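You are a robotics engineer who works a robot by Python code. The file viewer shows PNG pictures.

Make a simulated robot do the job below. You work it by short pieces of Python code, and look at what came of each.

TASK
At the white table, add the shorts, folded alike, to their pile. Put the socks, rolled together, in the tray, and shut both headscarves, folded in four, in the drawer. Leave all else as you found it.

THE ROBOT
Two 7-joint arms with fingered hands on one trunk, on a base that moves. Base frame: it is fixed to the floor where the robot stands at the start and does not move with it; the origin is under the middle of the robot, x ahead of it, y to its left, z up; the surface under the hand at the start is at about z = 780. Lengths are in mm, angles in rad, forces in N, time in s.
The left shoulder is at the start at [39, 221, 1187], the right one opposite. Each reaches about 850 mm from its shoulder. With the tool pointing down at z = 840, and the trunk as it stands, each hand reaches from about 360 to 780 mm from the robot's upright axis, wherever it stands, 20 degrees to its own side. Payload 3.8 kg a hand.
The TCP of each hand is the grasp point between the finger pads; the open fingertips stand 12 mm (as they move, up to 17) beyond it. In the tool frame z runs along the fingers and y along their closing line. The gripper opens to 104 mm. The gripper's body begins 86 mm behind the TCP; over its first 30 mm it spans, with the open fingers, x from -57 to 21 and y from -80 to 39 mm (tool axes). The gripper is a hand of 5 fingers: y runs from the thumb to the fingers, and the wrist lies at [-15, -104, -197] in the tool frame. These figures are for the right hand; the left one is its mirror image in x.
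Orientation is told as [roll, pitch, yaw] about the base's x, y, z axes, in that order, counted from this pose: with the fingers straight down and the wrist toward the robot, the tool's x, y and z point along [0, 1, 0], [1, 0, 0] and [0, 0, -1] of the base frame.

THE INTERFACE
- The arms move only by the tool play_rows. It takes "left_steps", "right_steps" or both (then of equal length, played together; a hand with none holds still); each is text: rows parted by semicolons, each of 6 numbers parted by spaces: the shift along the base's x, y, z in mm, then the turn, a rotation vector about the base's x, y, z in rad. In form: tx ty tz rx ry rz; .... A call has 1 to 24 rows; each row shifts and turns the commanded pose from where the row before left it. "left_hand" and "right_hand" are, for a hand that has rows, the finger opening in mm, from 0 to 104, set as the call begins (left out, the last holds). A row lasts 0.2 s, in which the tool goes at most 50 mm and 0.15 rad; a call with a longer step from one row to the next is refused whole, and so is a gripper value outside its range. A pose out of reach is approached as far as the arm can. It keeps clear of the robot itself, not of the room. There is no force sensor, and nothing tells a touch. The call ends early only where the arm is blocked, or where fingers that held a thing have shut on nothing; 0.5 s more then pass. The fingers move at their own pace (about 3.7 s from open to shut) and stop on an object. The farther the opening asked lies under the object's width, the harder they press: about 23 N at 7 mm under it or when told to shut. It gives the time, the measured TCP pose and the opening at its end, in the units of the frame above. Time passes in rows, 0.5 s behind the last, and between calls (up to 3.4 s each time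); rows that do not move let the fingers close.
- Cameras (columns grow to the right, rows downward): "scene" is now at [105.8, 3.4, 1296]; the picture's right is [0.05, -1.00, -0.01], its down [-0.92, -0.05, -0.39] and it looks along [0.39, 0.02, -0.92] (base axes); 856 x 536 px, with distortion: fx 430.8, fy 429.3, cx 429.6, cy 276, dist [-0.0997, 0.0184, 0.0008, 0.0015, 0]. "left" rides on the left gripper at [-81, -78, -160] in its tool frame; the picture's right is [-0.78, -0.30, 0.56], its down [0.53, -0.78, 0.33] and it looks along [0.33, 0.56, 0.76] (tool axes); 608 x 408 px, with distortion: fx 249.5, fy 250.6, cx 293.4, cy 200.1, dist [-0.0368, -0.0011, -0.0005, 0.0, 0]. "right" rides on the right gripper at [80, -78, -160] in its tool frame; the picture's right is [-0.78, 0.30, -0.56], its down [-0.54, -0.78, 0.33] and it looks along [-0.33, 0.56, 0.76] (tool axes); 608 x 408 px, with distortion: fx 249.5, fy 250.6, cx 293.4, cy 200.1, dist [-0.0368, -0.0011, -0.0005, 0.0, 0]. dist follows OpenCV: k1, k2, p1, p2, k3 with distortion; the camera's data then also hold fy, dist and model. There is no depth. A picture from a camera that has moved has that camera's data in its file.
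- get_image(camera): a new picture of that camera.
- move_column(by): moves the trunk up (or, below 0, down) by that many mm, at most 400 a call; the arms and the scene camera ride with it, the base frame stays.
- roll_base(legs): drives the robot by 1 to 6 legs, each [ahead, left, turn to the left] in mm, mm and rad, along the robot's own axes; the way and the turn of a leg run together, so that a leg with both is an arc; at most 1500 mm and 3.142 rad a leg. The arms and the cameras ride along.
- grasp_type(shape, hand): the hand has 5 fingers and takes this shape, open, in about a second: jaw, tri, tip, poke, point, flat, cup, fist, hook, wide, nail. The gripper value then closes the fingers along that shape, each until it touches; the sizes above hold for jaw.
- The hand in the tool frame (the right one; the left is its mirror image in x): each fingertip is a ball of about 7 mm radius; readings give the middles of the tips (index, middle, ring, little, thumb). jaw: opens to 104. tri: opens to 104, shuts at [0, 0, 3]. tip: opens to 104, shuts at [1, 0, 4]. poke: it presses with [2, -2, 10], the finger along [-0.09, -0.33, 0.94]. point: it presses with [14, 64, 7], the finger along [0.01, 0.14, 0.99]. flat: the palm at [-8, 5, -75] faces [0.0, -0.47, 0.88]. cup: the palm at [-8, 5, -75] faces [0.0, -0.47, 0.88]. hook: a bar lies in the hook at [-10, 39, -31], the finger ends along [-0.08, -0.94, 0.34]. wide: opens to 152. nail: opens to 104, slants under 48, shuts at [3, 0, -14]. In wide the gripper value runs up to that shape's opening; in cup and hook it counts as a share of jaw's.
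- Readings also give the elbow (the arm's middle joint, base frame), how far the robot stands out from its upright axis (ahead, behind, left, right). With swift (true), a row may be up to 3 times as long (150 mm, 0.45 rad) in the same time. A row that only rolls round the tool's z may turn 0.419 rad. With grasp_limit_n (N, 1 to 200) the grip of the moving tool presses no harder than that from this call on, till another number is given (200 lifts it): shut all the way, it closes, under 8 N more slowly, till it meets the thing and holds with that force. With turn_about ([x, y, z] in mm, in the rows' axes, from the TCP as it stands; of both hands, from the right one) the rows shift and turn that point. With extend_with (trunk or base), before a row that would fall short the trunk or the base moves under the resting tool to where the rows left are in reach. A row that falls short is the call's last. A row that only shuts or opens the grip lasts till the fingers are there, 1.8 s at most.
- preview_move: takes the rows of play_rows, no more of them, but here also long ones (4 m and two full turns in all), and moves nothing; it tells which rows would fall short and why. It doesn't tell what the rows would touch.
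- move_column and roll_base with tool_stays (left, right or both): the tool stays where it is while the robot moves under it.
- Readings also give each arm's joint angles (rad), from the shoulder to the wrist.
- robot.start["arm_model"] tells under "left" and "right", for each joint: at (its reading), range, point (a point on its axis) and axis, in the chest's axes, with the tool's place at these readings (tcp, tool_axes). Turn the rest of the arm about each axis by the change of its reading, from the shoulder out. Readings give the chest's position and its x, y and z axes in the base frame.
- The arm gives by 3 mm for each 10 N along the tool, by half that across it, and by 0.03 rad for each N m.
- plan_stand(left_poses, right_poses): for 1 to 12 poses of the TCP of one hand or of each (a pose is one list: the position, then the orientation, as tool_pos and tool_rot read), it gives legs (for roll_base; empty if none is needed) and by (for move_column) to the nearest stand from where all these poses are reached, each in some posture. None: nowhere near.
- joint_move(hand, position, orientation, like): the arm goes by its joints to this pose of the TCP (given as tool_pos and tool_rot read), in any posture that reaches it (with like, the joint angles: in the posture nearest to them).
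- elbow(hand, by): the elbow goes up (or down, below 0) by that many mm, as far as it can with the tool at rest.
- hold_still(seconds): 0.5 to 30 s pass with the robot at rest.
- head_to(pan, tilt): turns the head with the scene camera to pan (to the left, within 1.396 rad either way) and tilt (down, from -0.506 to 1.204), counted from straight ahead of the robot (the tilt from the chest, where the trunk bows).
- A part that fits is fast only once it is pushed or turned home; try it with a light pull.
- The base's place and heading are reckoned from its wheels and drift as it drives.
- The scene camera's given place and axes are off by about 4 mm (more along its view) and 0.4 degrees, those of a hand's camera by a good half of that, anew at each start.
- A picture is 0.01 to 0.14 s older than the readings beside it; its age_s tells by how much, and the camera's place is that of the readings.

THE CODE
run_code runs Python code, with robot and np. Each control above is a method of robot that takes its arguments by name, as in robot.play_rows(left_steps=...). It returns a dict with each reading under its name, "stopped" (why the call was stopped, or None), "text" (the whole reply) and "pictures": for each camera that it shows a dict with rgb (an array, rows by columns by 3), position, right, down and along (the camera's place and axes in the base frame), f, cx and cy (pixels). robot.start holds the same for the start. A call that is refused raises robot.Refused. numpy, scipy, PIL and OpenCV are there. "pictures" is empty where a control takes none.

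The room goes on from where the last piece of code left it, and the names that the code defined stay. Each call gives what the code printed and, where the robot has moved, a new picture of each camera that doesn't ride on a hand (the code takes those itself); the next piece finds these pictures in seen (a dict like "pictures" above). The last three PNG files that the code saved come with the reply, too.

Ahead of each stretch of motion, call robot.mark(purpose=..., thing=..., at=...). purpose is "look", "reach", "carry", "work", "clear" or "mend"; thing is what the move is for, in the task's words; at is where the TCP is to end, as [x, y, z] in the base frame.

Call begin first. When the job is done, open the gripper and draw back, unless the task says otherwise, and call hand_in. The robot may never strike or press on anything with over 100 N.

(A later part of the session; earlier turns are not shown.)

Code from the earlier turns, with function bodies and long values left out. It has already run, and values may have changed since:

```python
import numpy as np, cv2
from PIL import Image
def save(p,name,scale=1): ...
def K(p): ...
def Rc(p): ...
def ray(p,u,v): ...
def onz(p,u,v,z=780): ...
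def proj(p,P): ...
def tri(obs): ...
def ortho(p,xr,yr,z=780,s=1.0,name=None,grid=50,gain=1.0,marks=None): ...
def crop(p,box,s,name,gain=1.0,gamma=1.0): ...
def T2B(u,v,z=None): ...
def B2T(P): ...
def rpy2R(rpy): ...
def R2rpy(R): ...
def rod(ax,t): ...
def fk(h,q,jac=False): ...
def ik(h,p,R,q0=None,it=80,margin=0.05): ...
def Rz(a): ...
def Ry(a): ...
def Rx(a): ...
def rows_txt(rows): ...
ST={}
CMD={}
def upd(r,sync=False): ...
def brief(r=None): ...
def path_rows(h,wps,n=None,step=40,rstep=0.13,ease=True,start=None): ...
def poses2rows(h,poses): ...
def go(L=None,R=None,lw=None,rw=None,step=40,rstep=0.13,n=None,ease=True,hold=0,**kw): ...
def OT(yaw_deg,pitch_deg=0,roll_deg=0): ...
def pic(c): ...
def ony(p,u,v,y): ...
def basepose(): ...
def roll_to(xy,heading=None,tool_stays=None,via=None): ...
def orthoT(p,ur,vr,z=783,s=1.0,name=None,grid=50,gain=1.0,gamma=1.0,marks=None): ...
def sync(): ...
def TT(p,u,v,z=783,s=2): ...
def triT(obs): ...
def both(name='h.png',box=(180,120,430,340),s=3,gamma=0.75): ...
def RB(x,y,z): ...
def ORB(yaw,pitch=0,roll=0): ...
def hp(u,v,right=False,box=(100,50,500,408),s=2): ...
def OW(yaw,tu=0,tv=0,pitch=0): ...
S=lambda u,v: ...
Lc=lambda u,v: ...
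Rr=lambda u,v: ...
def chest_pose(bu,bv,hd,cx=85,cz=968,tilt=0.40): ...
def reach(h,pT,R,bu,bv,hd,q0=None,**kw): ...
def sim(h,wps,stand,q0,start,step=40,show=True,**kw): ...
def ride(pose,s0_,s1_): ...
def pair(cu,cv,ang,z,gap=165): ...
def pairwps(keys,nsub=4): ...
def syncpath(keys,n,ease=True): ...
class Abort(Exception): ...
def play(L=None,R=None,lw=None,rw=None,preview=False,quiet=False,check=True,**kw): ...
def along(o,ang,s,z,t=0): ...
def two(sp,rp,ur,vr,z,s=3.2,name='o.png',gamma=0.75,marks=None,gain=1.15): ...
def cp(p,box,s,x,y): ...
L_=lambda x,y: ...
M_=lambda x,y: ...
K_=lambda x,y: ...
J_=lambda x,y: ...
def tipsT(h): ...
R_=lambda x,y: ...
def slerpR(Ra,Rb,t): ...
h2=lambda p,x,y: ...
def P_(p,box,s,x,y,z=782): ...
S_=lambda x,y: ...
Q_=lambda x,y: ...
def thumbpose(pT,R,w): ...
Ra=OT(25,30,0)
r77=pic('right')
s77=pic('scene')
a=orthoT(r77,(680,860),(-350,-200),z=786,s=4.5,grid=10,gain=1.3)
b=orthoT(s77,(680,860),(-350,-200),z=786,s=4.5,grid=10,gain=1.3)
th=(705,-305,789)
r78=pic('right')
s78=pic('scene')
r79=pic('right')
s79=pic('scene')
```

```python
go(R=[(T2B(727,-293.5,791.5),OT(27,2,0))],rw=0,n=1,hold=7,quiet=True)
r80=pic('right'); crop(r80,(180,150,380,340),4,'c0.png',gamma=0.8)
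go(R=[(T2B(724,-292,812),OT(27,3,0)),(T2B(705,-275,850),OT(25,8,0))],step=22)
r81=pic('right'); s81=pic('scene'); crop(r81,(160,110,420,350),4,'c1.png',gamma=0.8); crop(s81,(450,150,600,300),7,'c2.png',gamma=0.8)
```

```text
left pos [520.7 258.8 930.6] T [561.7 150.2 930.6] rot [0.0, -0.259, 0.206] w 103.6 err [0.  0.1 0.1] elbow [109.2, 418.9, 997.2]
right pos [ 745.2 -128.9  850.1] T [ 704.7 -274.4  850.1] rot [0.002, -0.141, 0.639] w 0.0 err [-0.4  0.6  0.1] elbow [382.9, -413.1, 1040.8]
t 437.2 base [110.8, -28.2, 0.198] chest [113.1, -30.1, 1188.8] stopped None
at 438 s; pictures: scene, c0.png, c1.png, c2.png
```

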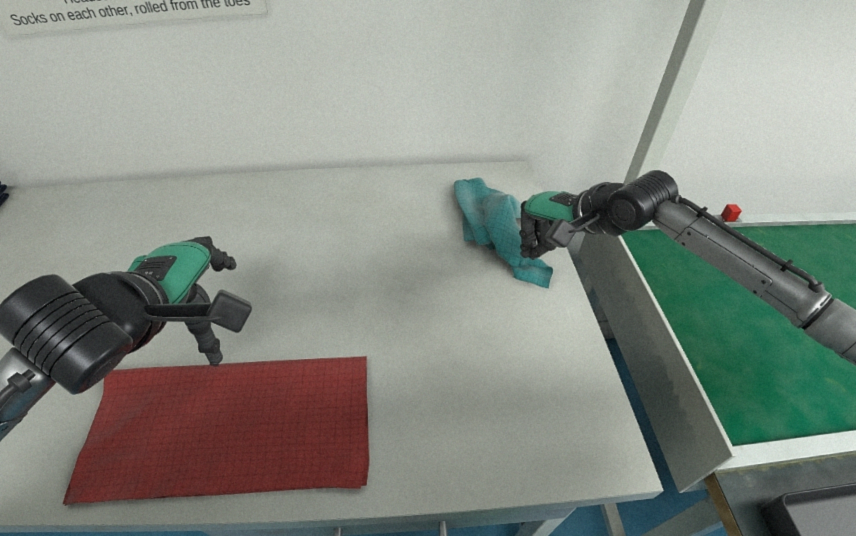

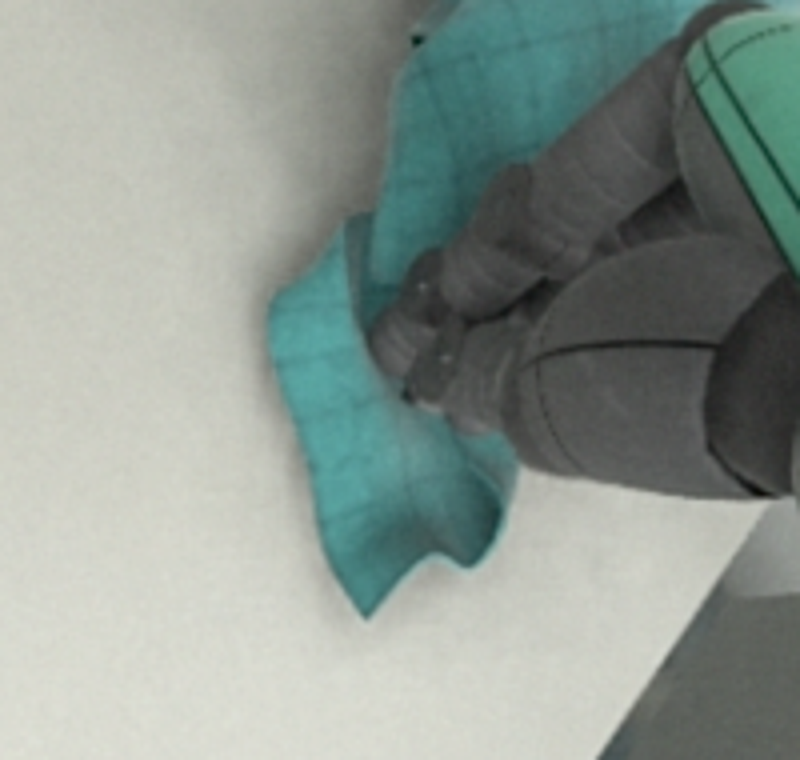

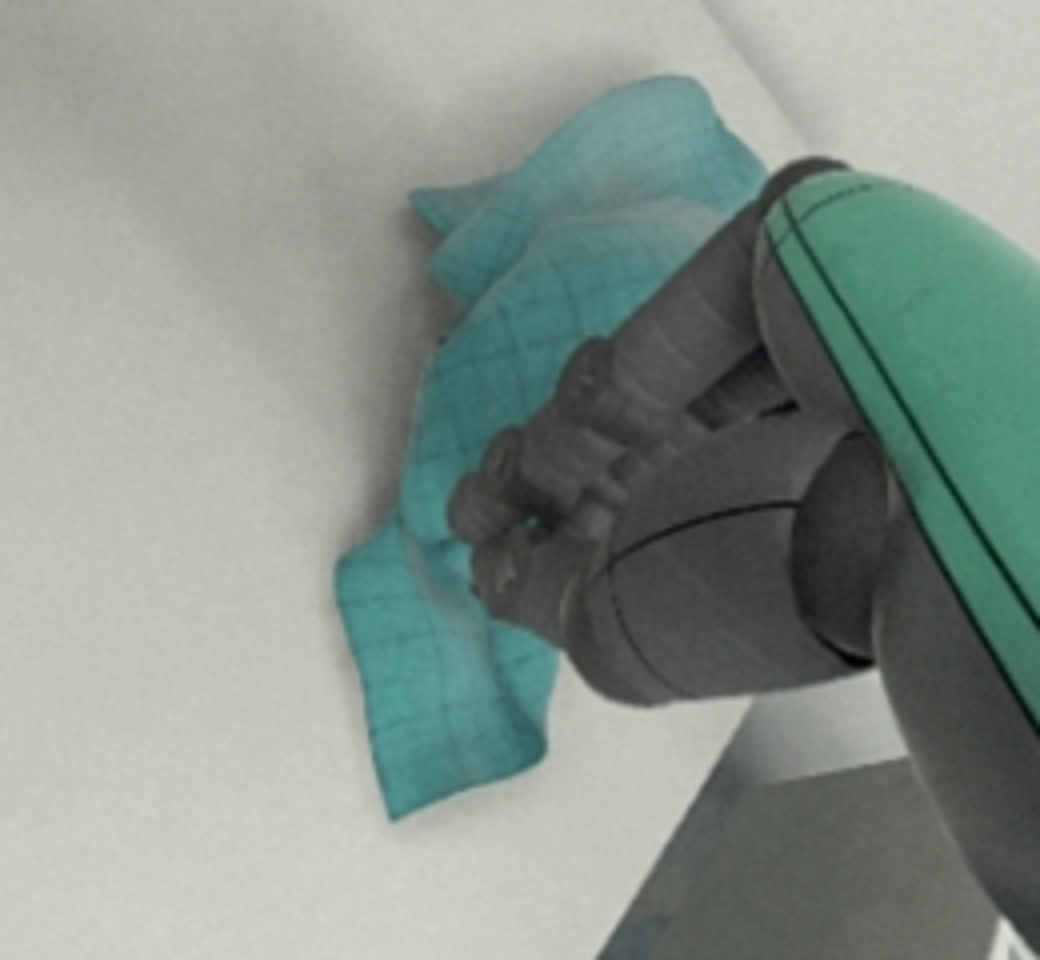

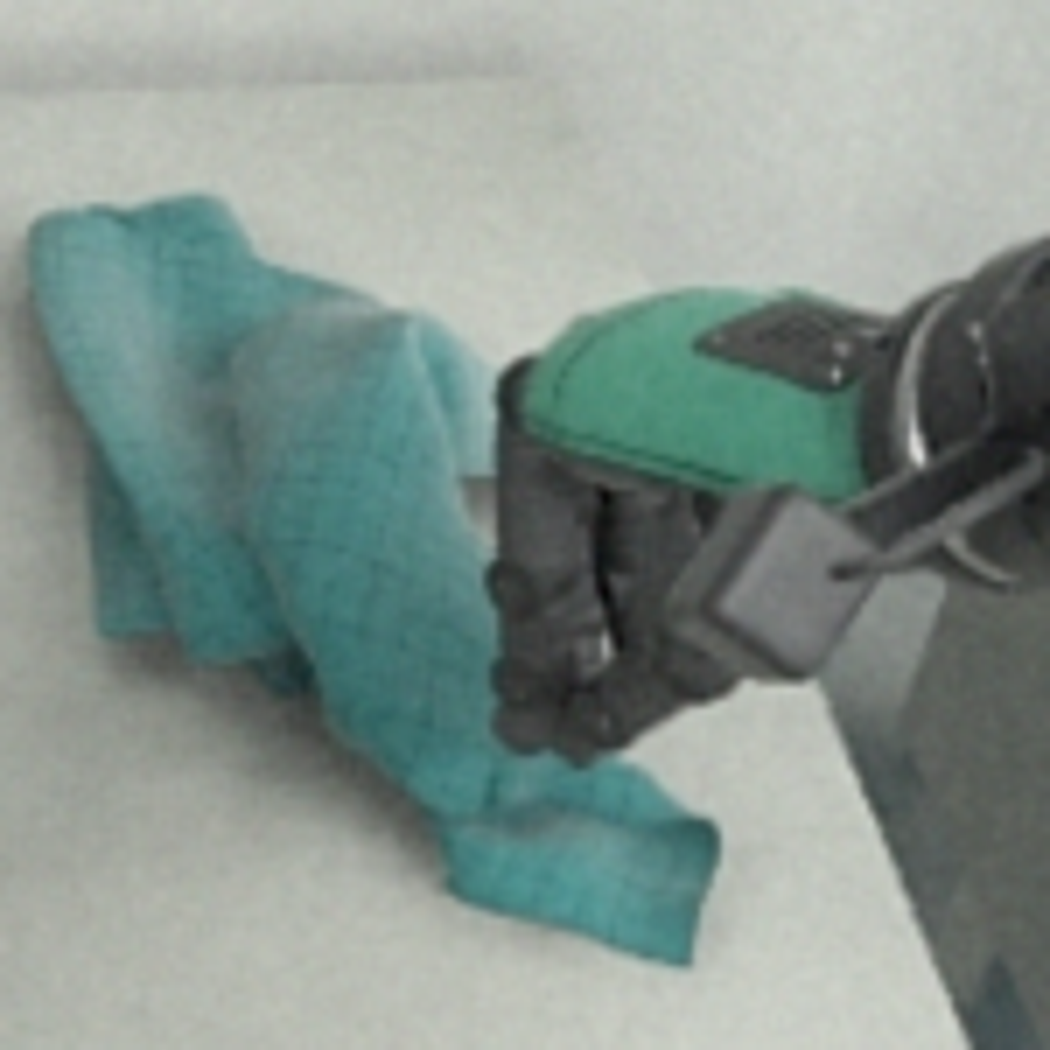

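```python
S_=lambda x,y:cp(s81,(450,150),7,x,y); Q_=lambda x,y:cp(r81,(160,110),4,x,y)
print('tip',triT([S_(690,965),Q_(392,822)]))
print('ridge end',triT([S_(716,828),Q_(546,752)]))
print('left bend',triT([S_(447,885),Q_(337,570)]))
print('left2',triT([S_(440,825),Q_(398,520)]))
a=orthoT(r81,(660,800),(-340,-220),z=795,s=6,grid=10,gain=1.3); b=orthoT(s81,(660,800),(-340,-220),z=795,s=6,grid=10,gain=1.3)
Image.fromarray(np.hstack([a,b])).save('o.png')
l81=pic('left'); save(l81,'l.png',2)
```

```text
tip (array([ 682.7, -310.1,  784.3]), array([0., 0.]))
ridge end (array([ 725. , -329. ,  786.2]), array([0.1, 0.1]))
left bend (array([ 712.4, -258.6,  784.4]), array([1.3, 1.3]))
left2 (array([ 732.4, -260.1,  786.5]), array([0.5, 0.5]))
at 439 s; pictures: o.png, l.png
```

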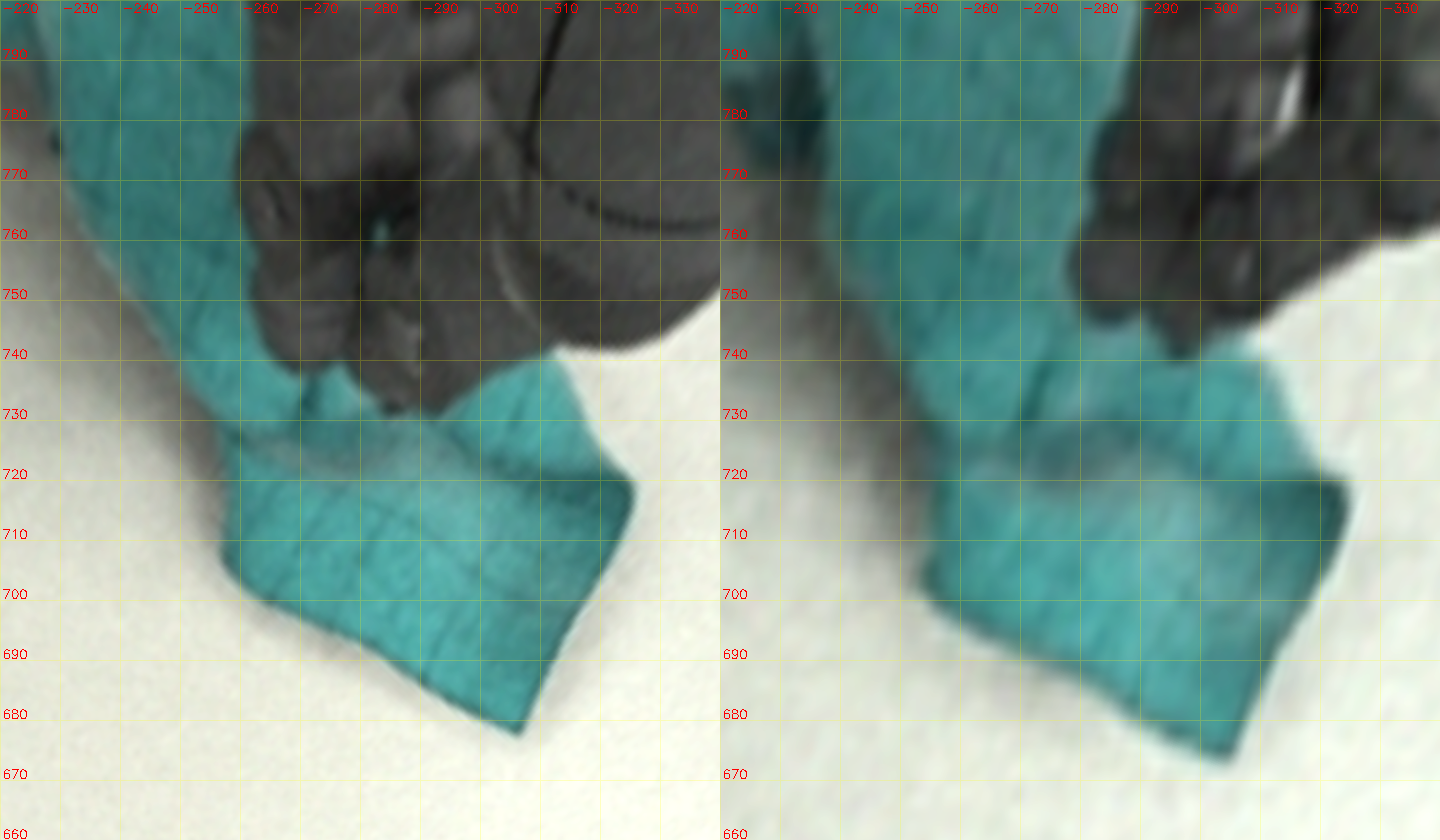

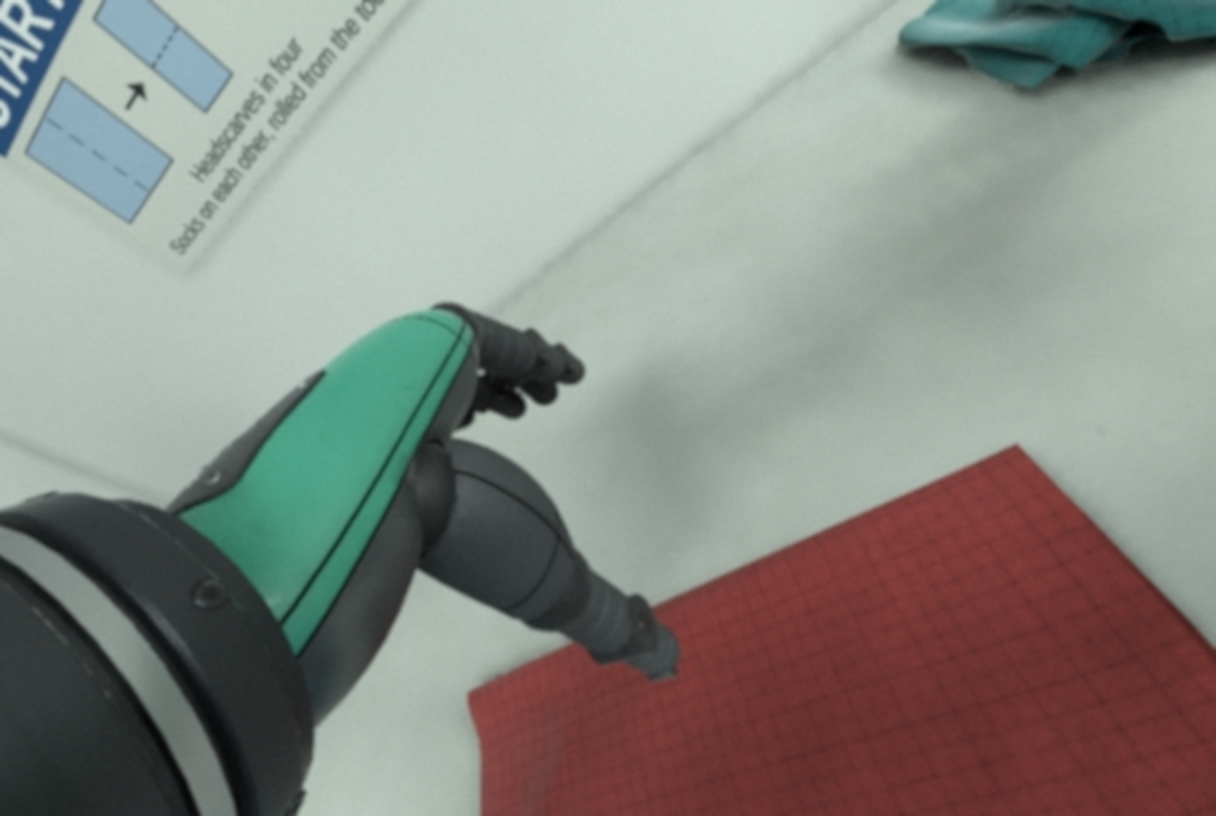

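```python
robot.mark(purpose='mend',thing='teal headscarf',at=T2B(722,-298,791).round(0).tolist())
Ra=OT(12,3,0)
go(R=[thumbpose((690,-305,822),Ra,52)],rw=52,n=5,hold=3,quiet=True)
go(R=[thumbpose((690,-305,787.5),Ra,52)],step=14)
print(tipsT('right'))
r82=pic('right'); crop(r82,(170,140,390,350),4,'c0.png',gamma=0.8)
```

```text
left pos [519.8 258.9 930.9] T [560.9 150.5 930.9] rot [0.0, -0.26, 0.206] w 103.6 err [-0.9  0.2  0.4] elbow [109.0, 418.9, 997.0]
right pos [ 767.5 -147.8  796.4] T [ 722.8 -297.3  796.4] rot [0.003, -0.056, 0.407] w 50.4 err [0.1 0.8 4.7] elbow [392.0, -382.8, 1021.9]
t 442.1 base [110.7, -28.2, 0.198] chest [111.7, -30.2, 1189.0] stopped None
[[ 754.4 -284.1  794. ]
 [ 757.5 -301.   794.7]
 [ 762.1 -317.6  798.5]
 [ 766.2 -331.5  810.5]
 [ 688.8 -304.1  791.8]]
at 442 s; pictures: scene, c0.png
```

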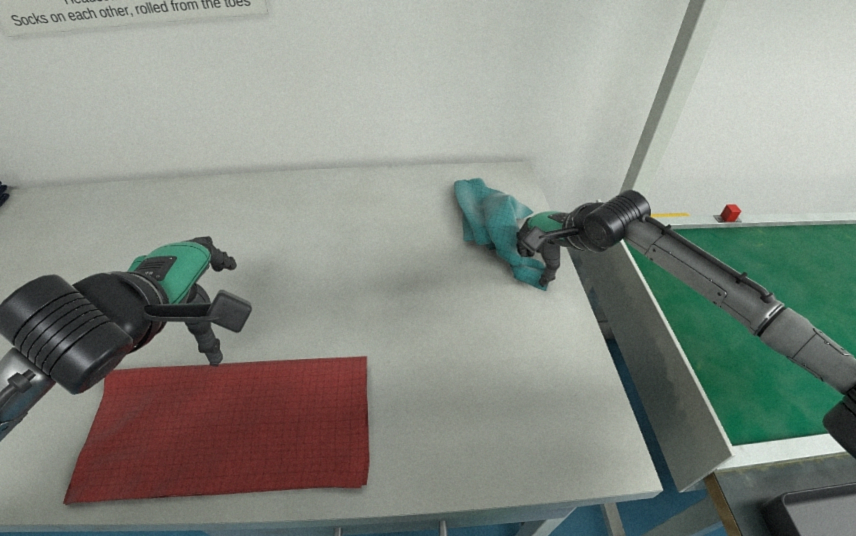

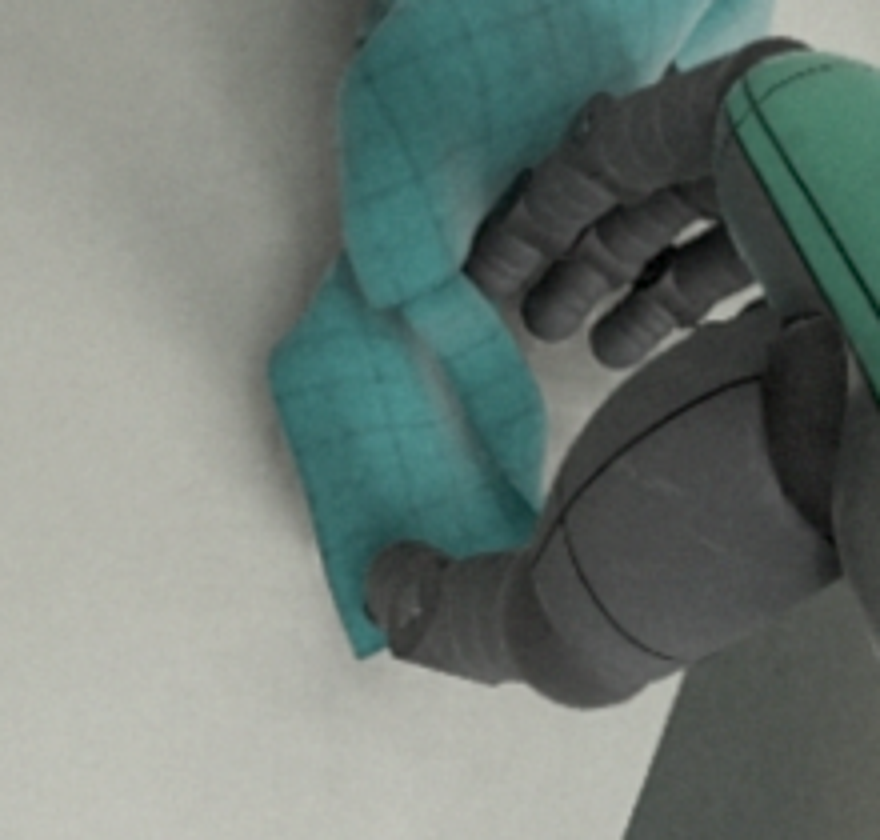

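```python
p=B2T(CMD['right'][0])
go(R=[(T2B(p[0]-3,p[1],791.5),OT(12,2.5,0)),(T2B(p[0]-4,p[1],791.5),OT(12,8,0))],rw=0,n=8,ease=False,hold=3)
print(tipsT('right'))
r83=pic('right'); crop(r83,(170,140,390,350),4,'c0.png',gamma=0.8)
```

```text
left pos [519.9 258.9 930.8] T [561.  150.5 930.8] rot [0.0, -0.26, 0.206] w 103.6 err [-0.8  0.2  0.3] elbow [109.0, 419.1, 995.9]
right pos [ 764.6 -149.   797.2] T [ 719.8 -297.9  797.2] rot [-0.003, -0.143, 0.41] w 0.0 err [1.1 0.4 5.7] elbow [379.2, -396.0, 1017.8]
t 444.8 base [110.8, -28.2, 0.198] chest [112.0, -30.2, 1188.9] stopped None
[[ 720.4 -290.2  793.9]
 [ 725.7 -305.9  791.9]
 [ 726.1 -325.3  797.6]
 [ 727.7 -339.9  810.7]
 [ 709.  -300.6  791.5]]
at 445 s; pictures: scene, c0.png
```

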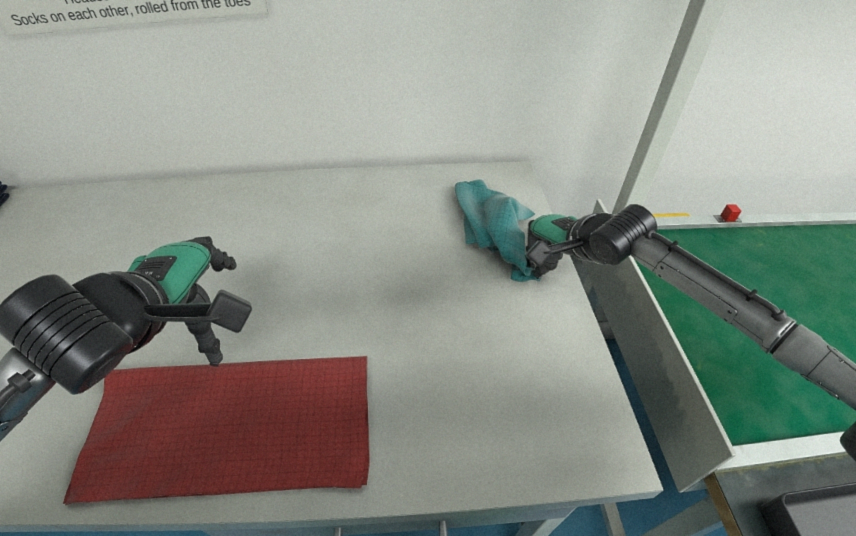

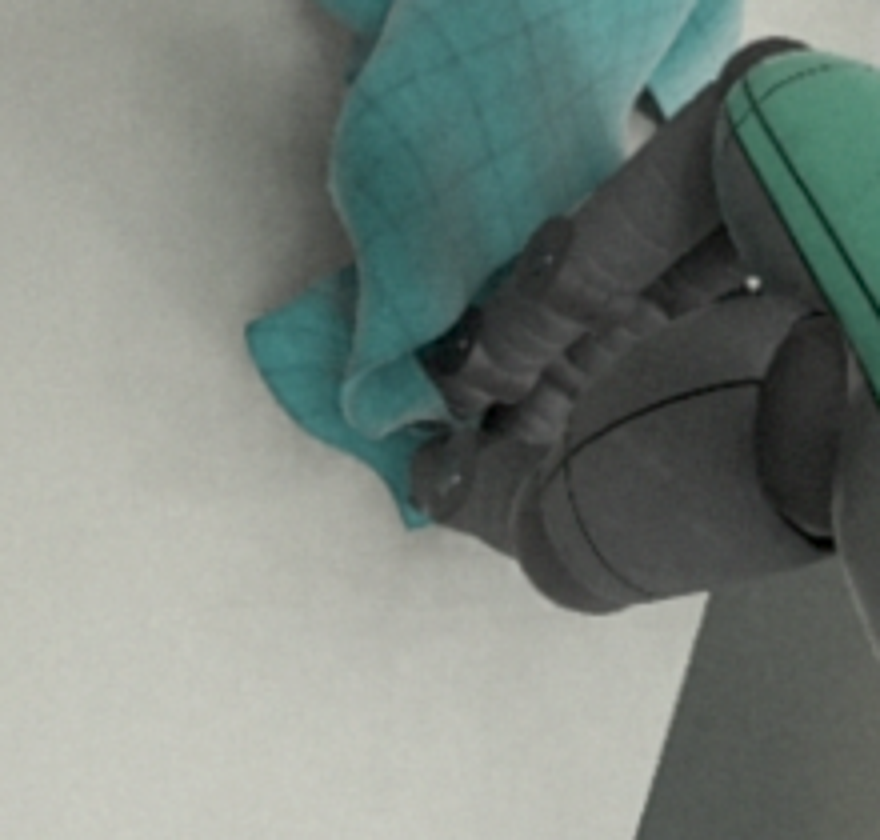

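```python
robot.mark(purpose='work',thing='teal headscarf',at=T2B(700,-130,1200).round(0).tolist())
go(R=[(T2B(718,-292,830),OT(12,8,0)),(T2B(712,-240,950),OT(15,20,0))],step=35,quiet=True)
r84=pic('right'); 
a=r84['rgb'][230:330,230:330].astype(int); teal=((a[...,1]-a[...,0])>20).mean(); print(teal)
crop(r84,(130,140,430,408),3,'c0.png',gamma=0.8)
if teal>0.05:
    go(R=[(T2B(705,-160,1100),OT(18,35,0)),(T2B(700,-130,1200),OT(20,45,0))],step=40)
s85=pic('scene'); save(s85,'s.png',2)
```

```text
0.31
left pos [520.8 258.6 930.2] T [561.8 150.  930.2] rot [0.0, -0.259, 0.206] w 103.6 err [ 0.1 -0.1 -0.3] elbow [109.2, 419.0, 997.0]
right pos [ 711.7   12.3 1200. ] T [ 700.  -129.3 1200. ] rot [0.003, -0.782, 0.545] w 0.0 err [-0.2  0.6  0. ] elbow [438.1, -355.9, 1069.1]
t 449.3 base [110.8, -28.2, 0.198] chest [113.2, -30.1, 1189.1] stopped None
at 450 s; pictures: scene, c0.png, s.png
```

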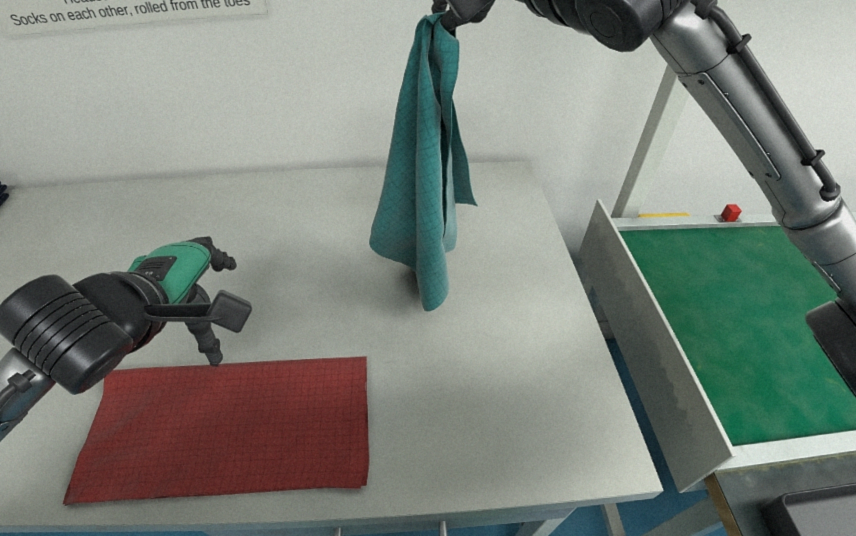

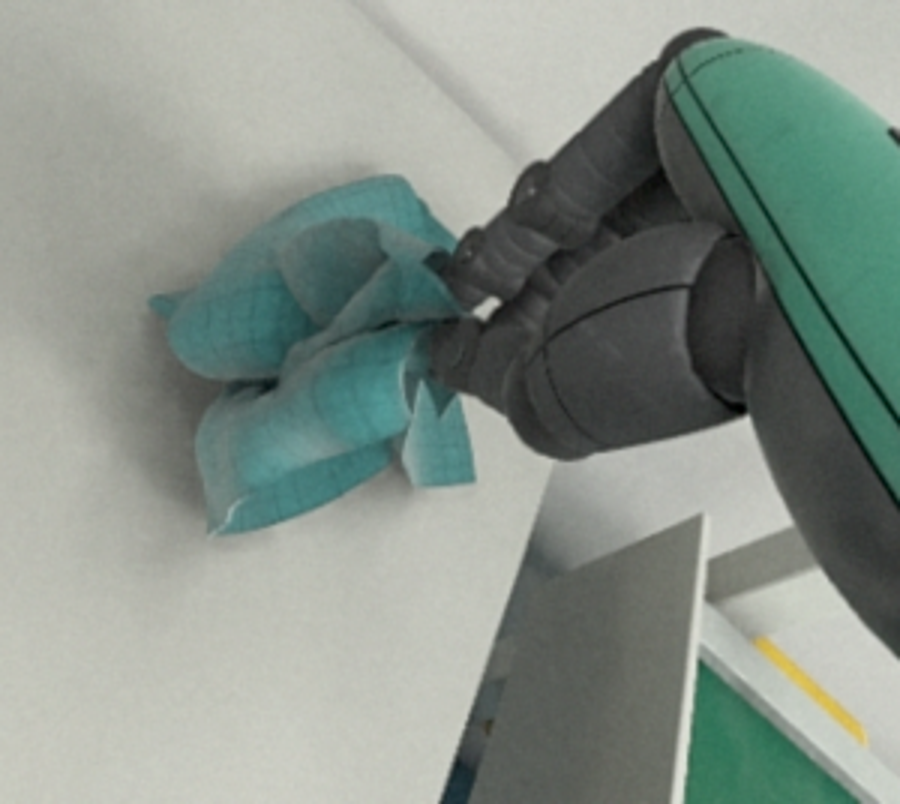

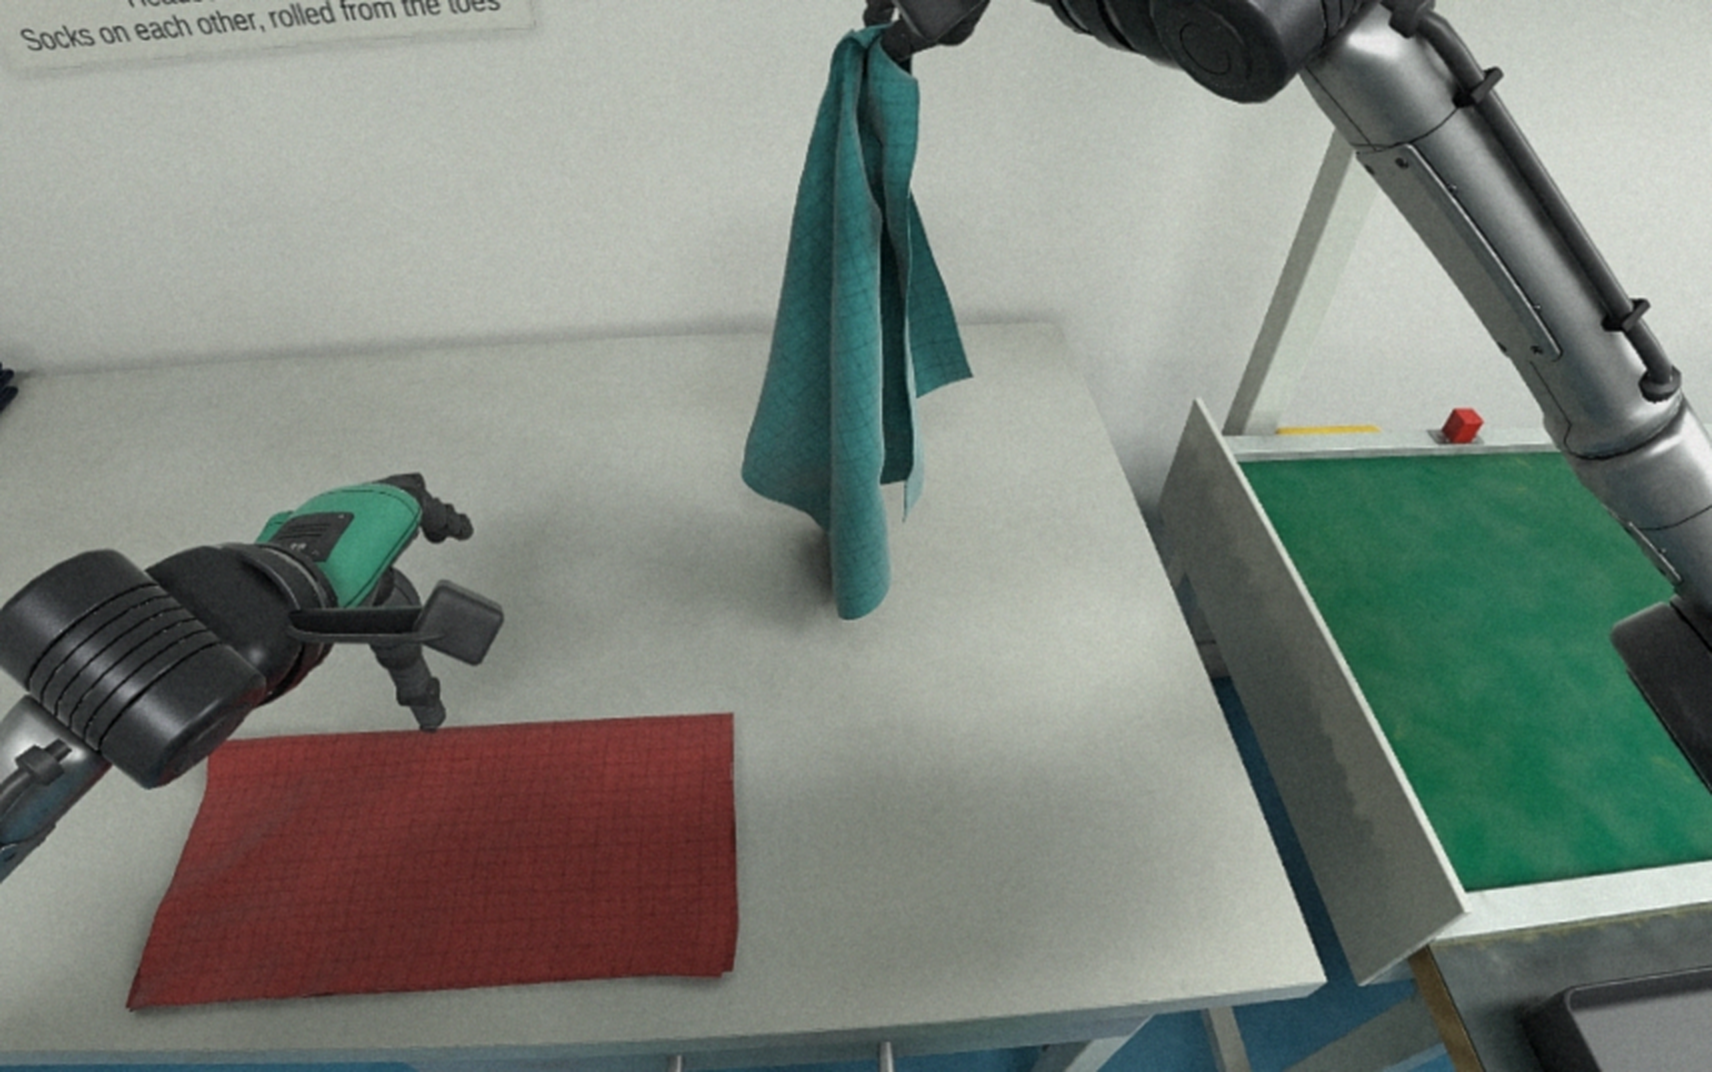

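```python
robot.mark(purpose='reach',thing='teal headscarf',at=T2B(570,60,985).round(0).tolist())
wr=[(T2B(700,-100,1300),OT(-25,52,0))]
wl=[(T2B(565,110,965),OT(15,5,-45)),(T2B(575,60,985),OT(45,0,-90))]
go(L=wl,R=wr,rstep=0.13,lw=36)
upd(robot.hold_still(seconds=1.5))
print(ST['left_joint angles'])
s86=pic('scene'); l86=pic('left')
crop(s86,(330,0,530,300),4,'c0.png',gamma=0.7); save(l86,'l.png',2)
```

```text
left pos [551.6 172.9 985.2] T [575.   59.9 985.2] rot [-1.567, -0.002, 0.986] w 36.4 err [-0.  -0.1  0.2] elbow [7.9, 154.1, 911.9]
right pos [ 706.2   41.5 1299.8] T [ 700.4  -99.6 1299.8] rot [0.004, -0.907, -0.239] w 0.0 err [ 0.3  0.4 -0.2] elbow [484.2, -194.9, 1156.0]
t 453.2 base [110.8, -28.2, 0.198] chest [113.1, -30.2, 1189.0] stopped None
[-0.37, -0.054, -0.131, 2.306, 0.164, -0.281, 1.302]
at 455 s; pictures: scene, c0.png, l.png
```

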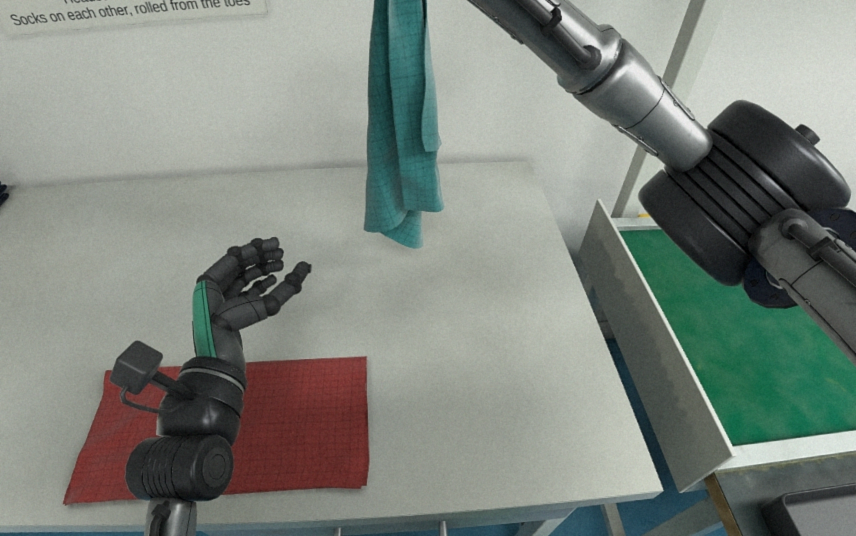

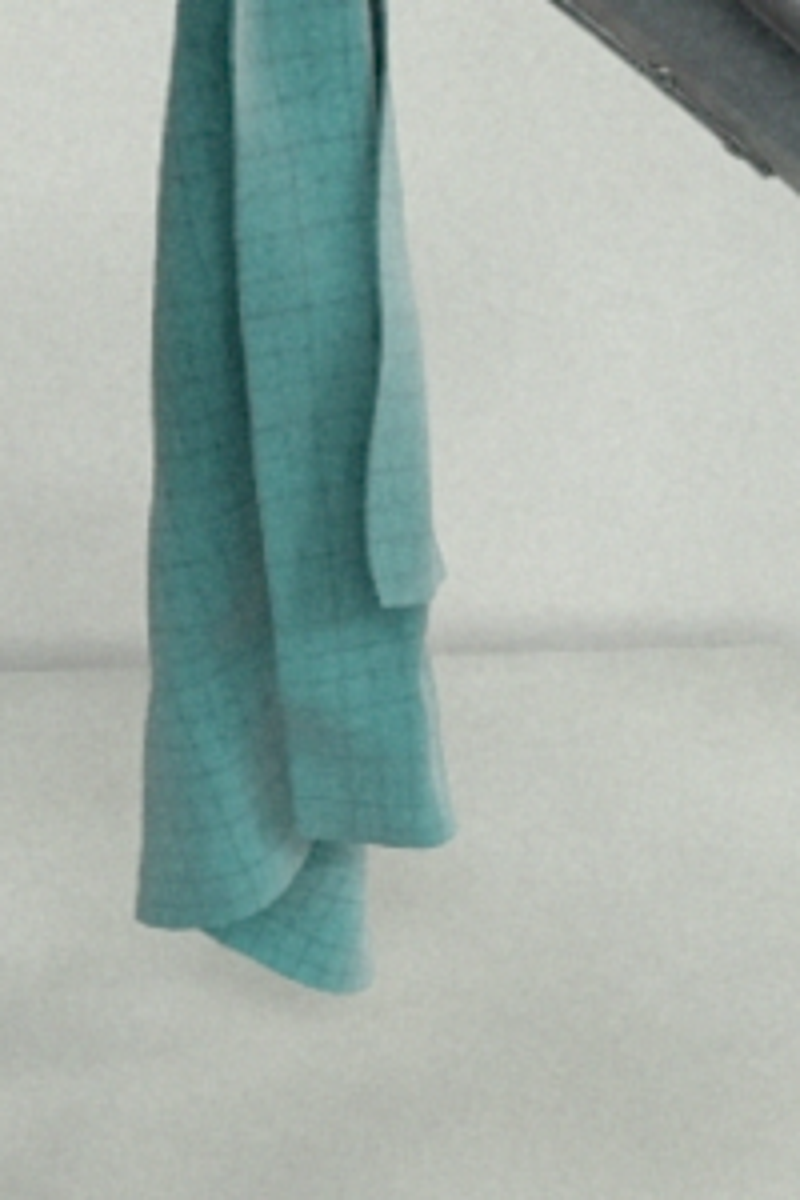

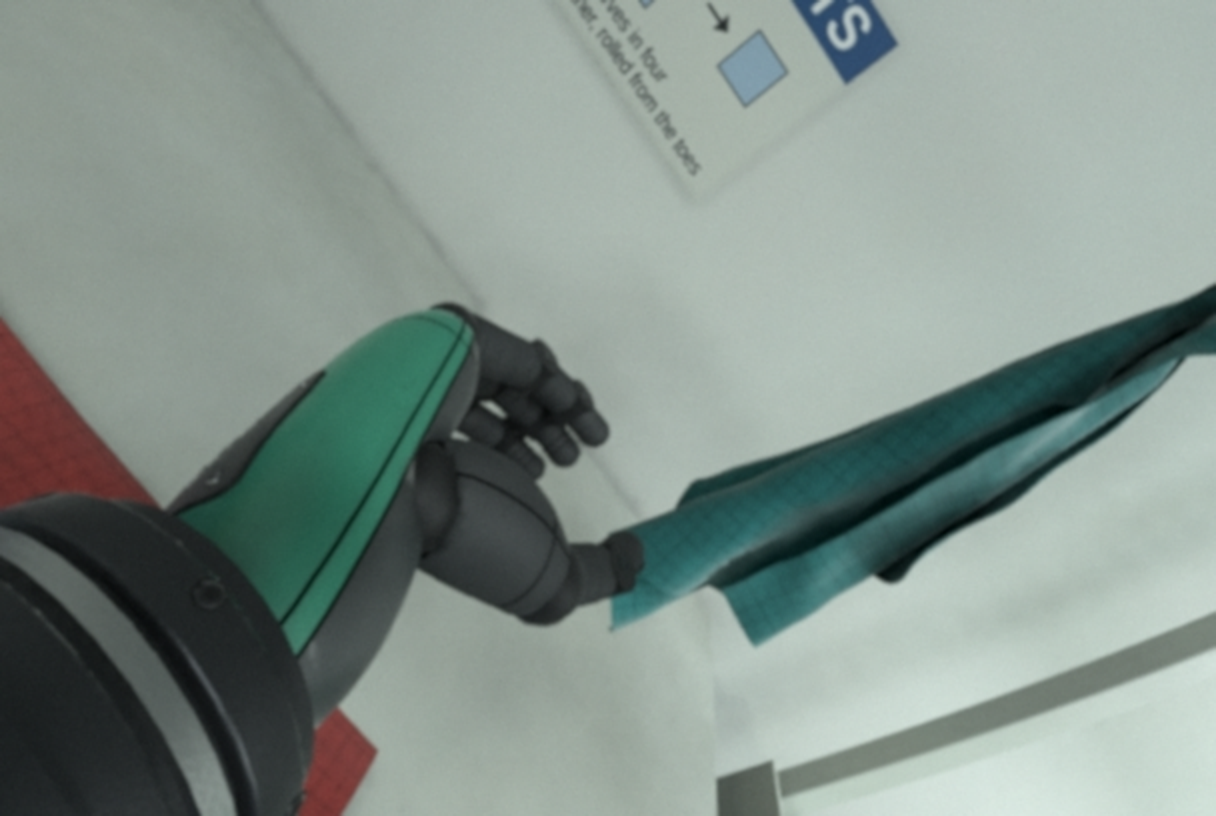

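```python
s87=pic('scene'); l87=pic('left'); r87=pic('right')
crop(l87,(290,170,560,350),5.5,'c1.png',gamma=0.55)
crop(s87,(350,80,460,260),6.5,'c0.png',gamma=0.7)
crop(r87,(100,150,420,408),4,'c2.png',gamma=0.7)
```

```text
at 455 s; pictures: c1.png, c0.png, c2.png
```

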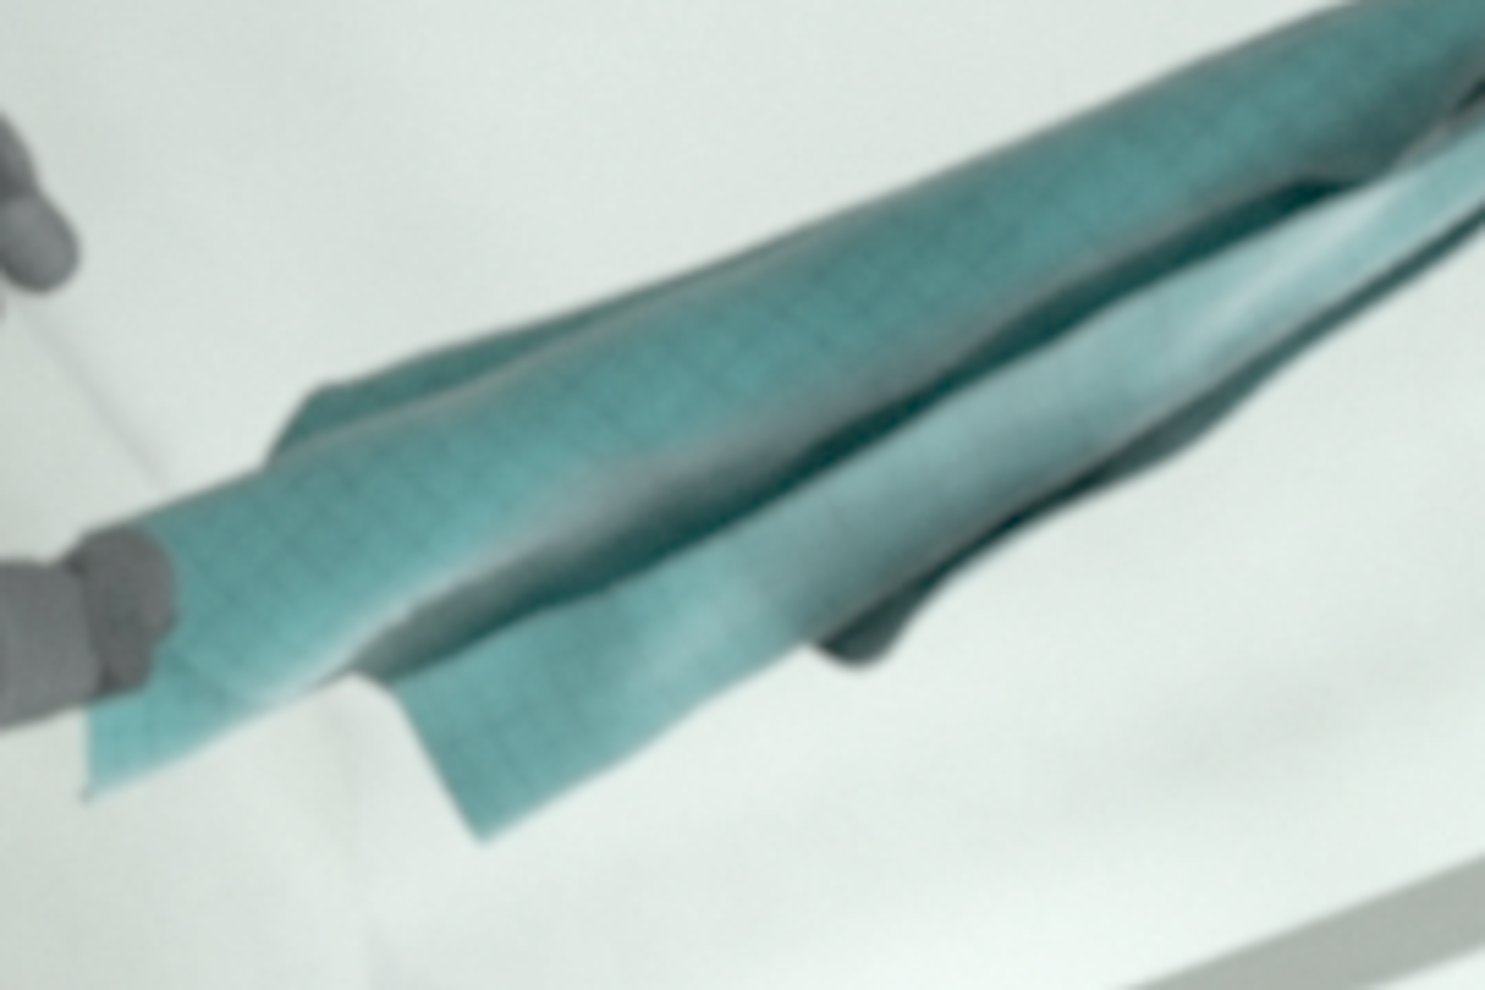

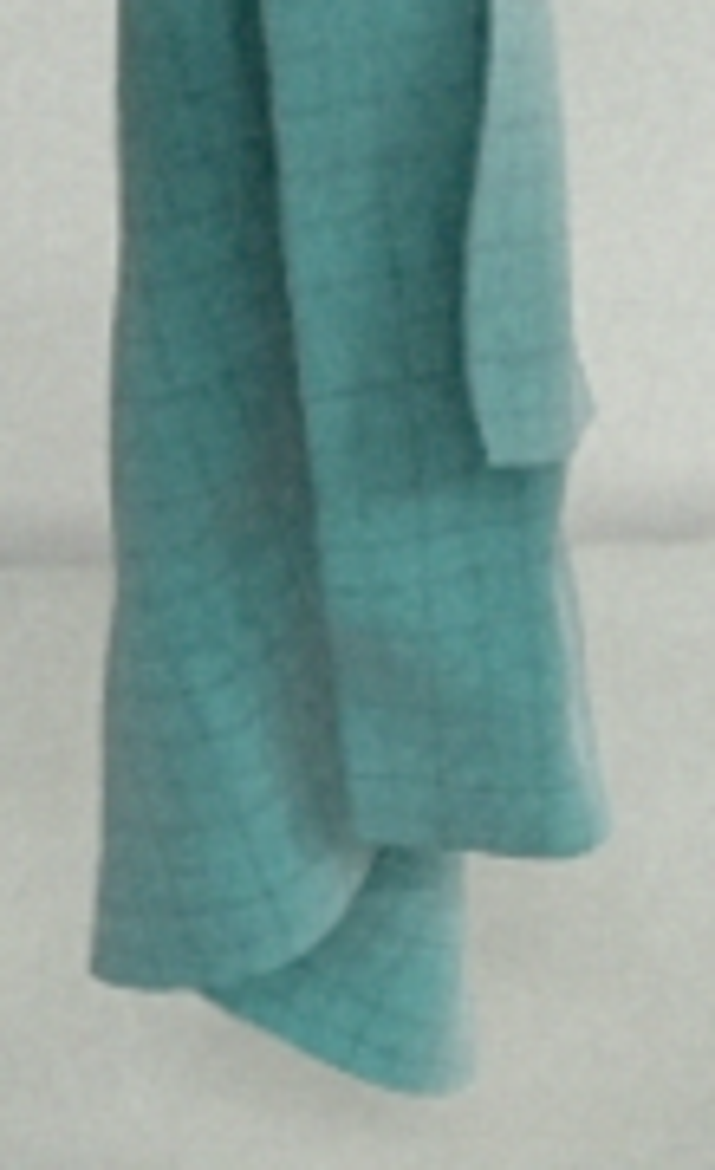

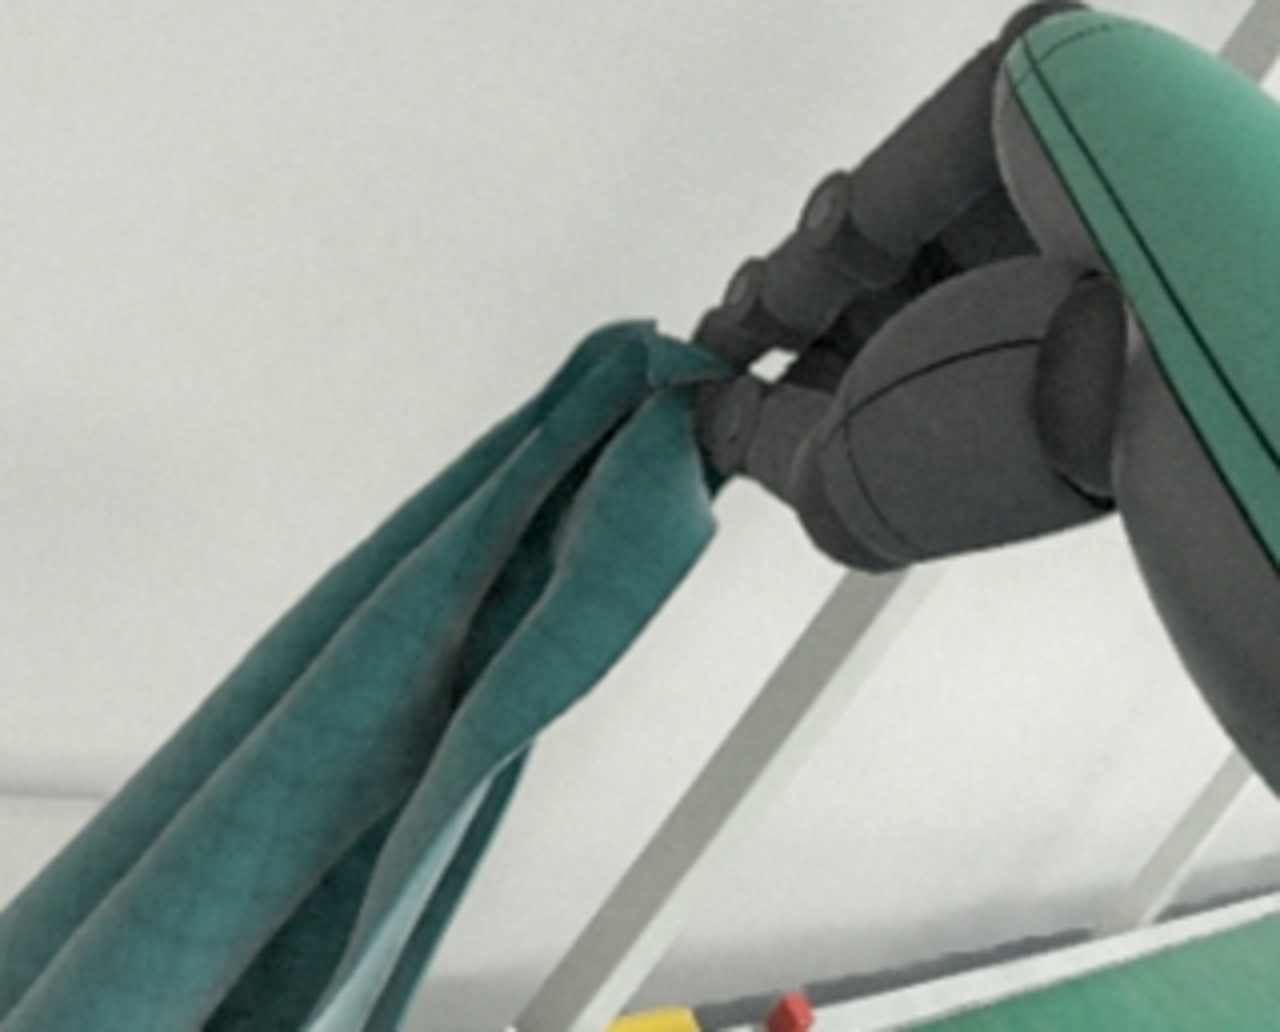

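```python
S_=lambda x,y:cp(s87,(350,80),6.5,x,y); Q_=lambda x,y:cp(l87,(290,170),5.5,x,y)
print('C',triT([S_(358,845),Q_(395,688)]))
print('C edge up',triT([S_(325,600),Q_(720,535)]))
print('bulge',triT([S_(585,855),Q_(483,845)]))
print('short',triT([S_(490,466),Q_(870,668)]))
print('bottom',triT([S_(440,1095),Q_(85,800)]))
print('flute-in',triT([S_(375,850),Q_(352,672)]))
print('flute near',triT([S_(290,965),Q_(270,700)]))
```

```text
C (array([684.1, -77.2, 961.2]), array([1.5, 1.5]))
C edge up (array([ 663.8,  -69.1, 1039.6]), array([4.5, 4.5]))
bulge (array([ 681.8, -123.9,  956. ]), array([2.3, 2.3]))
short (array([ 664.4, -104. , 1055.8]), array([4.7, 4.7]))
bottom (array([727. , -96.6, 847.4]), array([2.7, 2.7]))
flute-in (array([701.3, -80.9, 947.2]), array([0.5, 0.5]))
flute near (array([677.3, -61.7, 936.7]), array([0.9, 0.9]))
at 455 s; pictures: none, as the robot has not moved
```

```python
robot.mark(purpose='reach',thing='teal headscarf',at=T2B(686,-90,978).round(0).tolist())
O2=OT(40,0,-90)
go(L=[(T2B(645,-42,979),O2)],lw=26,step=30)
s88=pic('scene'); l88=pic('left')
crop(s88,(340,110,470,270),6.5,'c0.png',gamma=0.7); crop(l88,(250,170,470,360),5.5,'c1.png',gamma=0.55)
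```

```text
left pos [639.9  86.8 979.8] T [644.4 -42.1 979.8] rot [-1.573, -0.001, 0.896] w 26.2 err [-0.6 -0.2  0.8] elbow [118.0, 239.0, 895.0]
right pos [ 706.3   41.5 1300.1] T [ 700.5  -99.6 1300.1] rot [0.001, -0.908, -0.235] w 0.0 err [0.4 0.4 0.1] elbow [484.2, -194.9, 1156.0]
t 457.6 base [110.8, -28.2, 0.198] chest [113.0, -30.1, 1188.9] stopped None
at 458 s; pictures: scene, c0.png, c1.png
```

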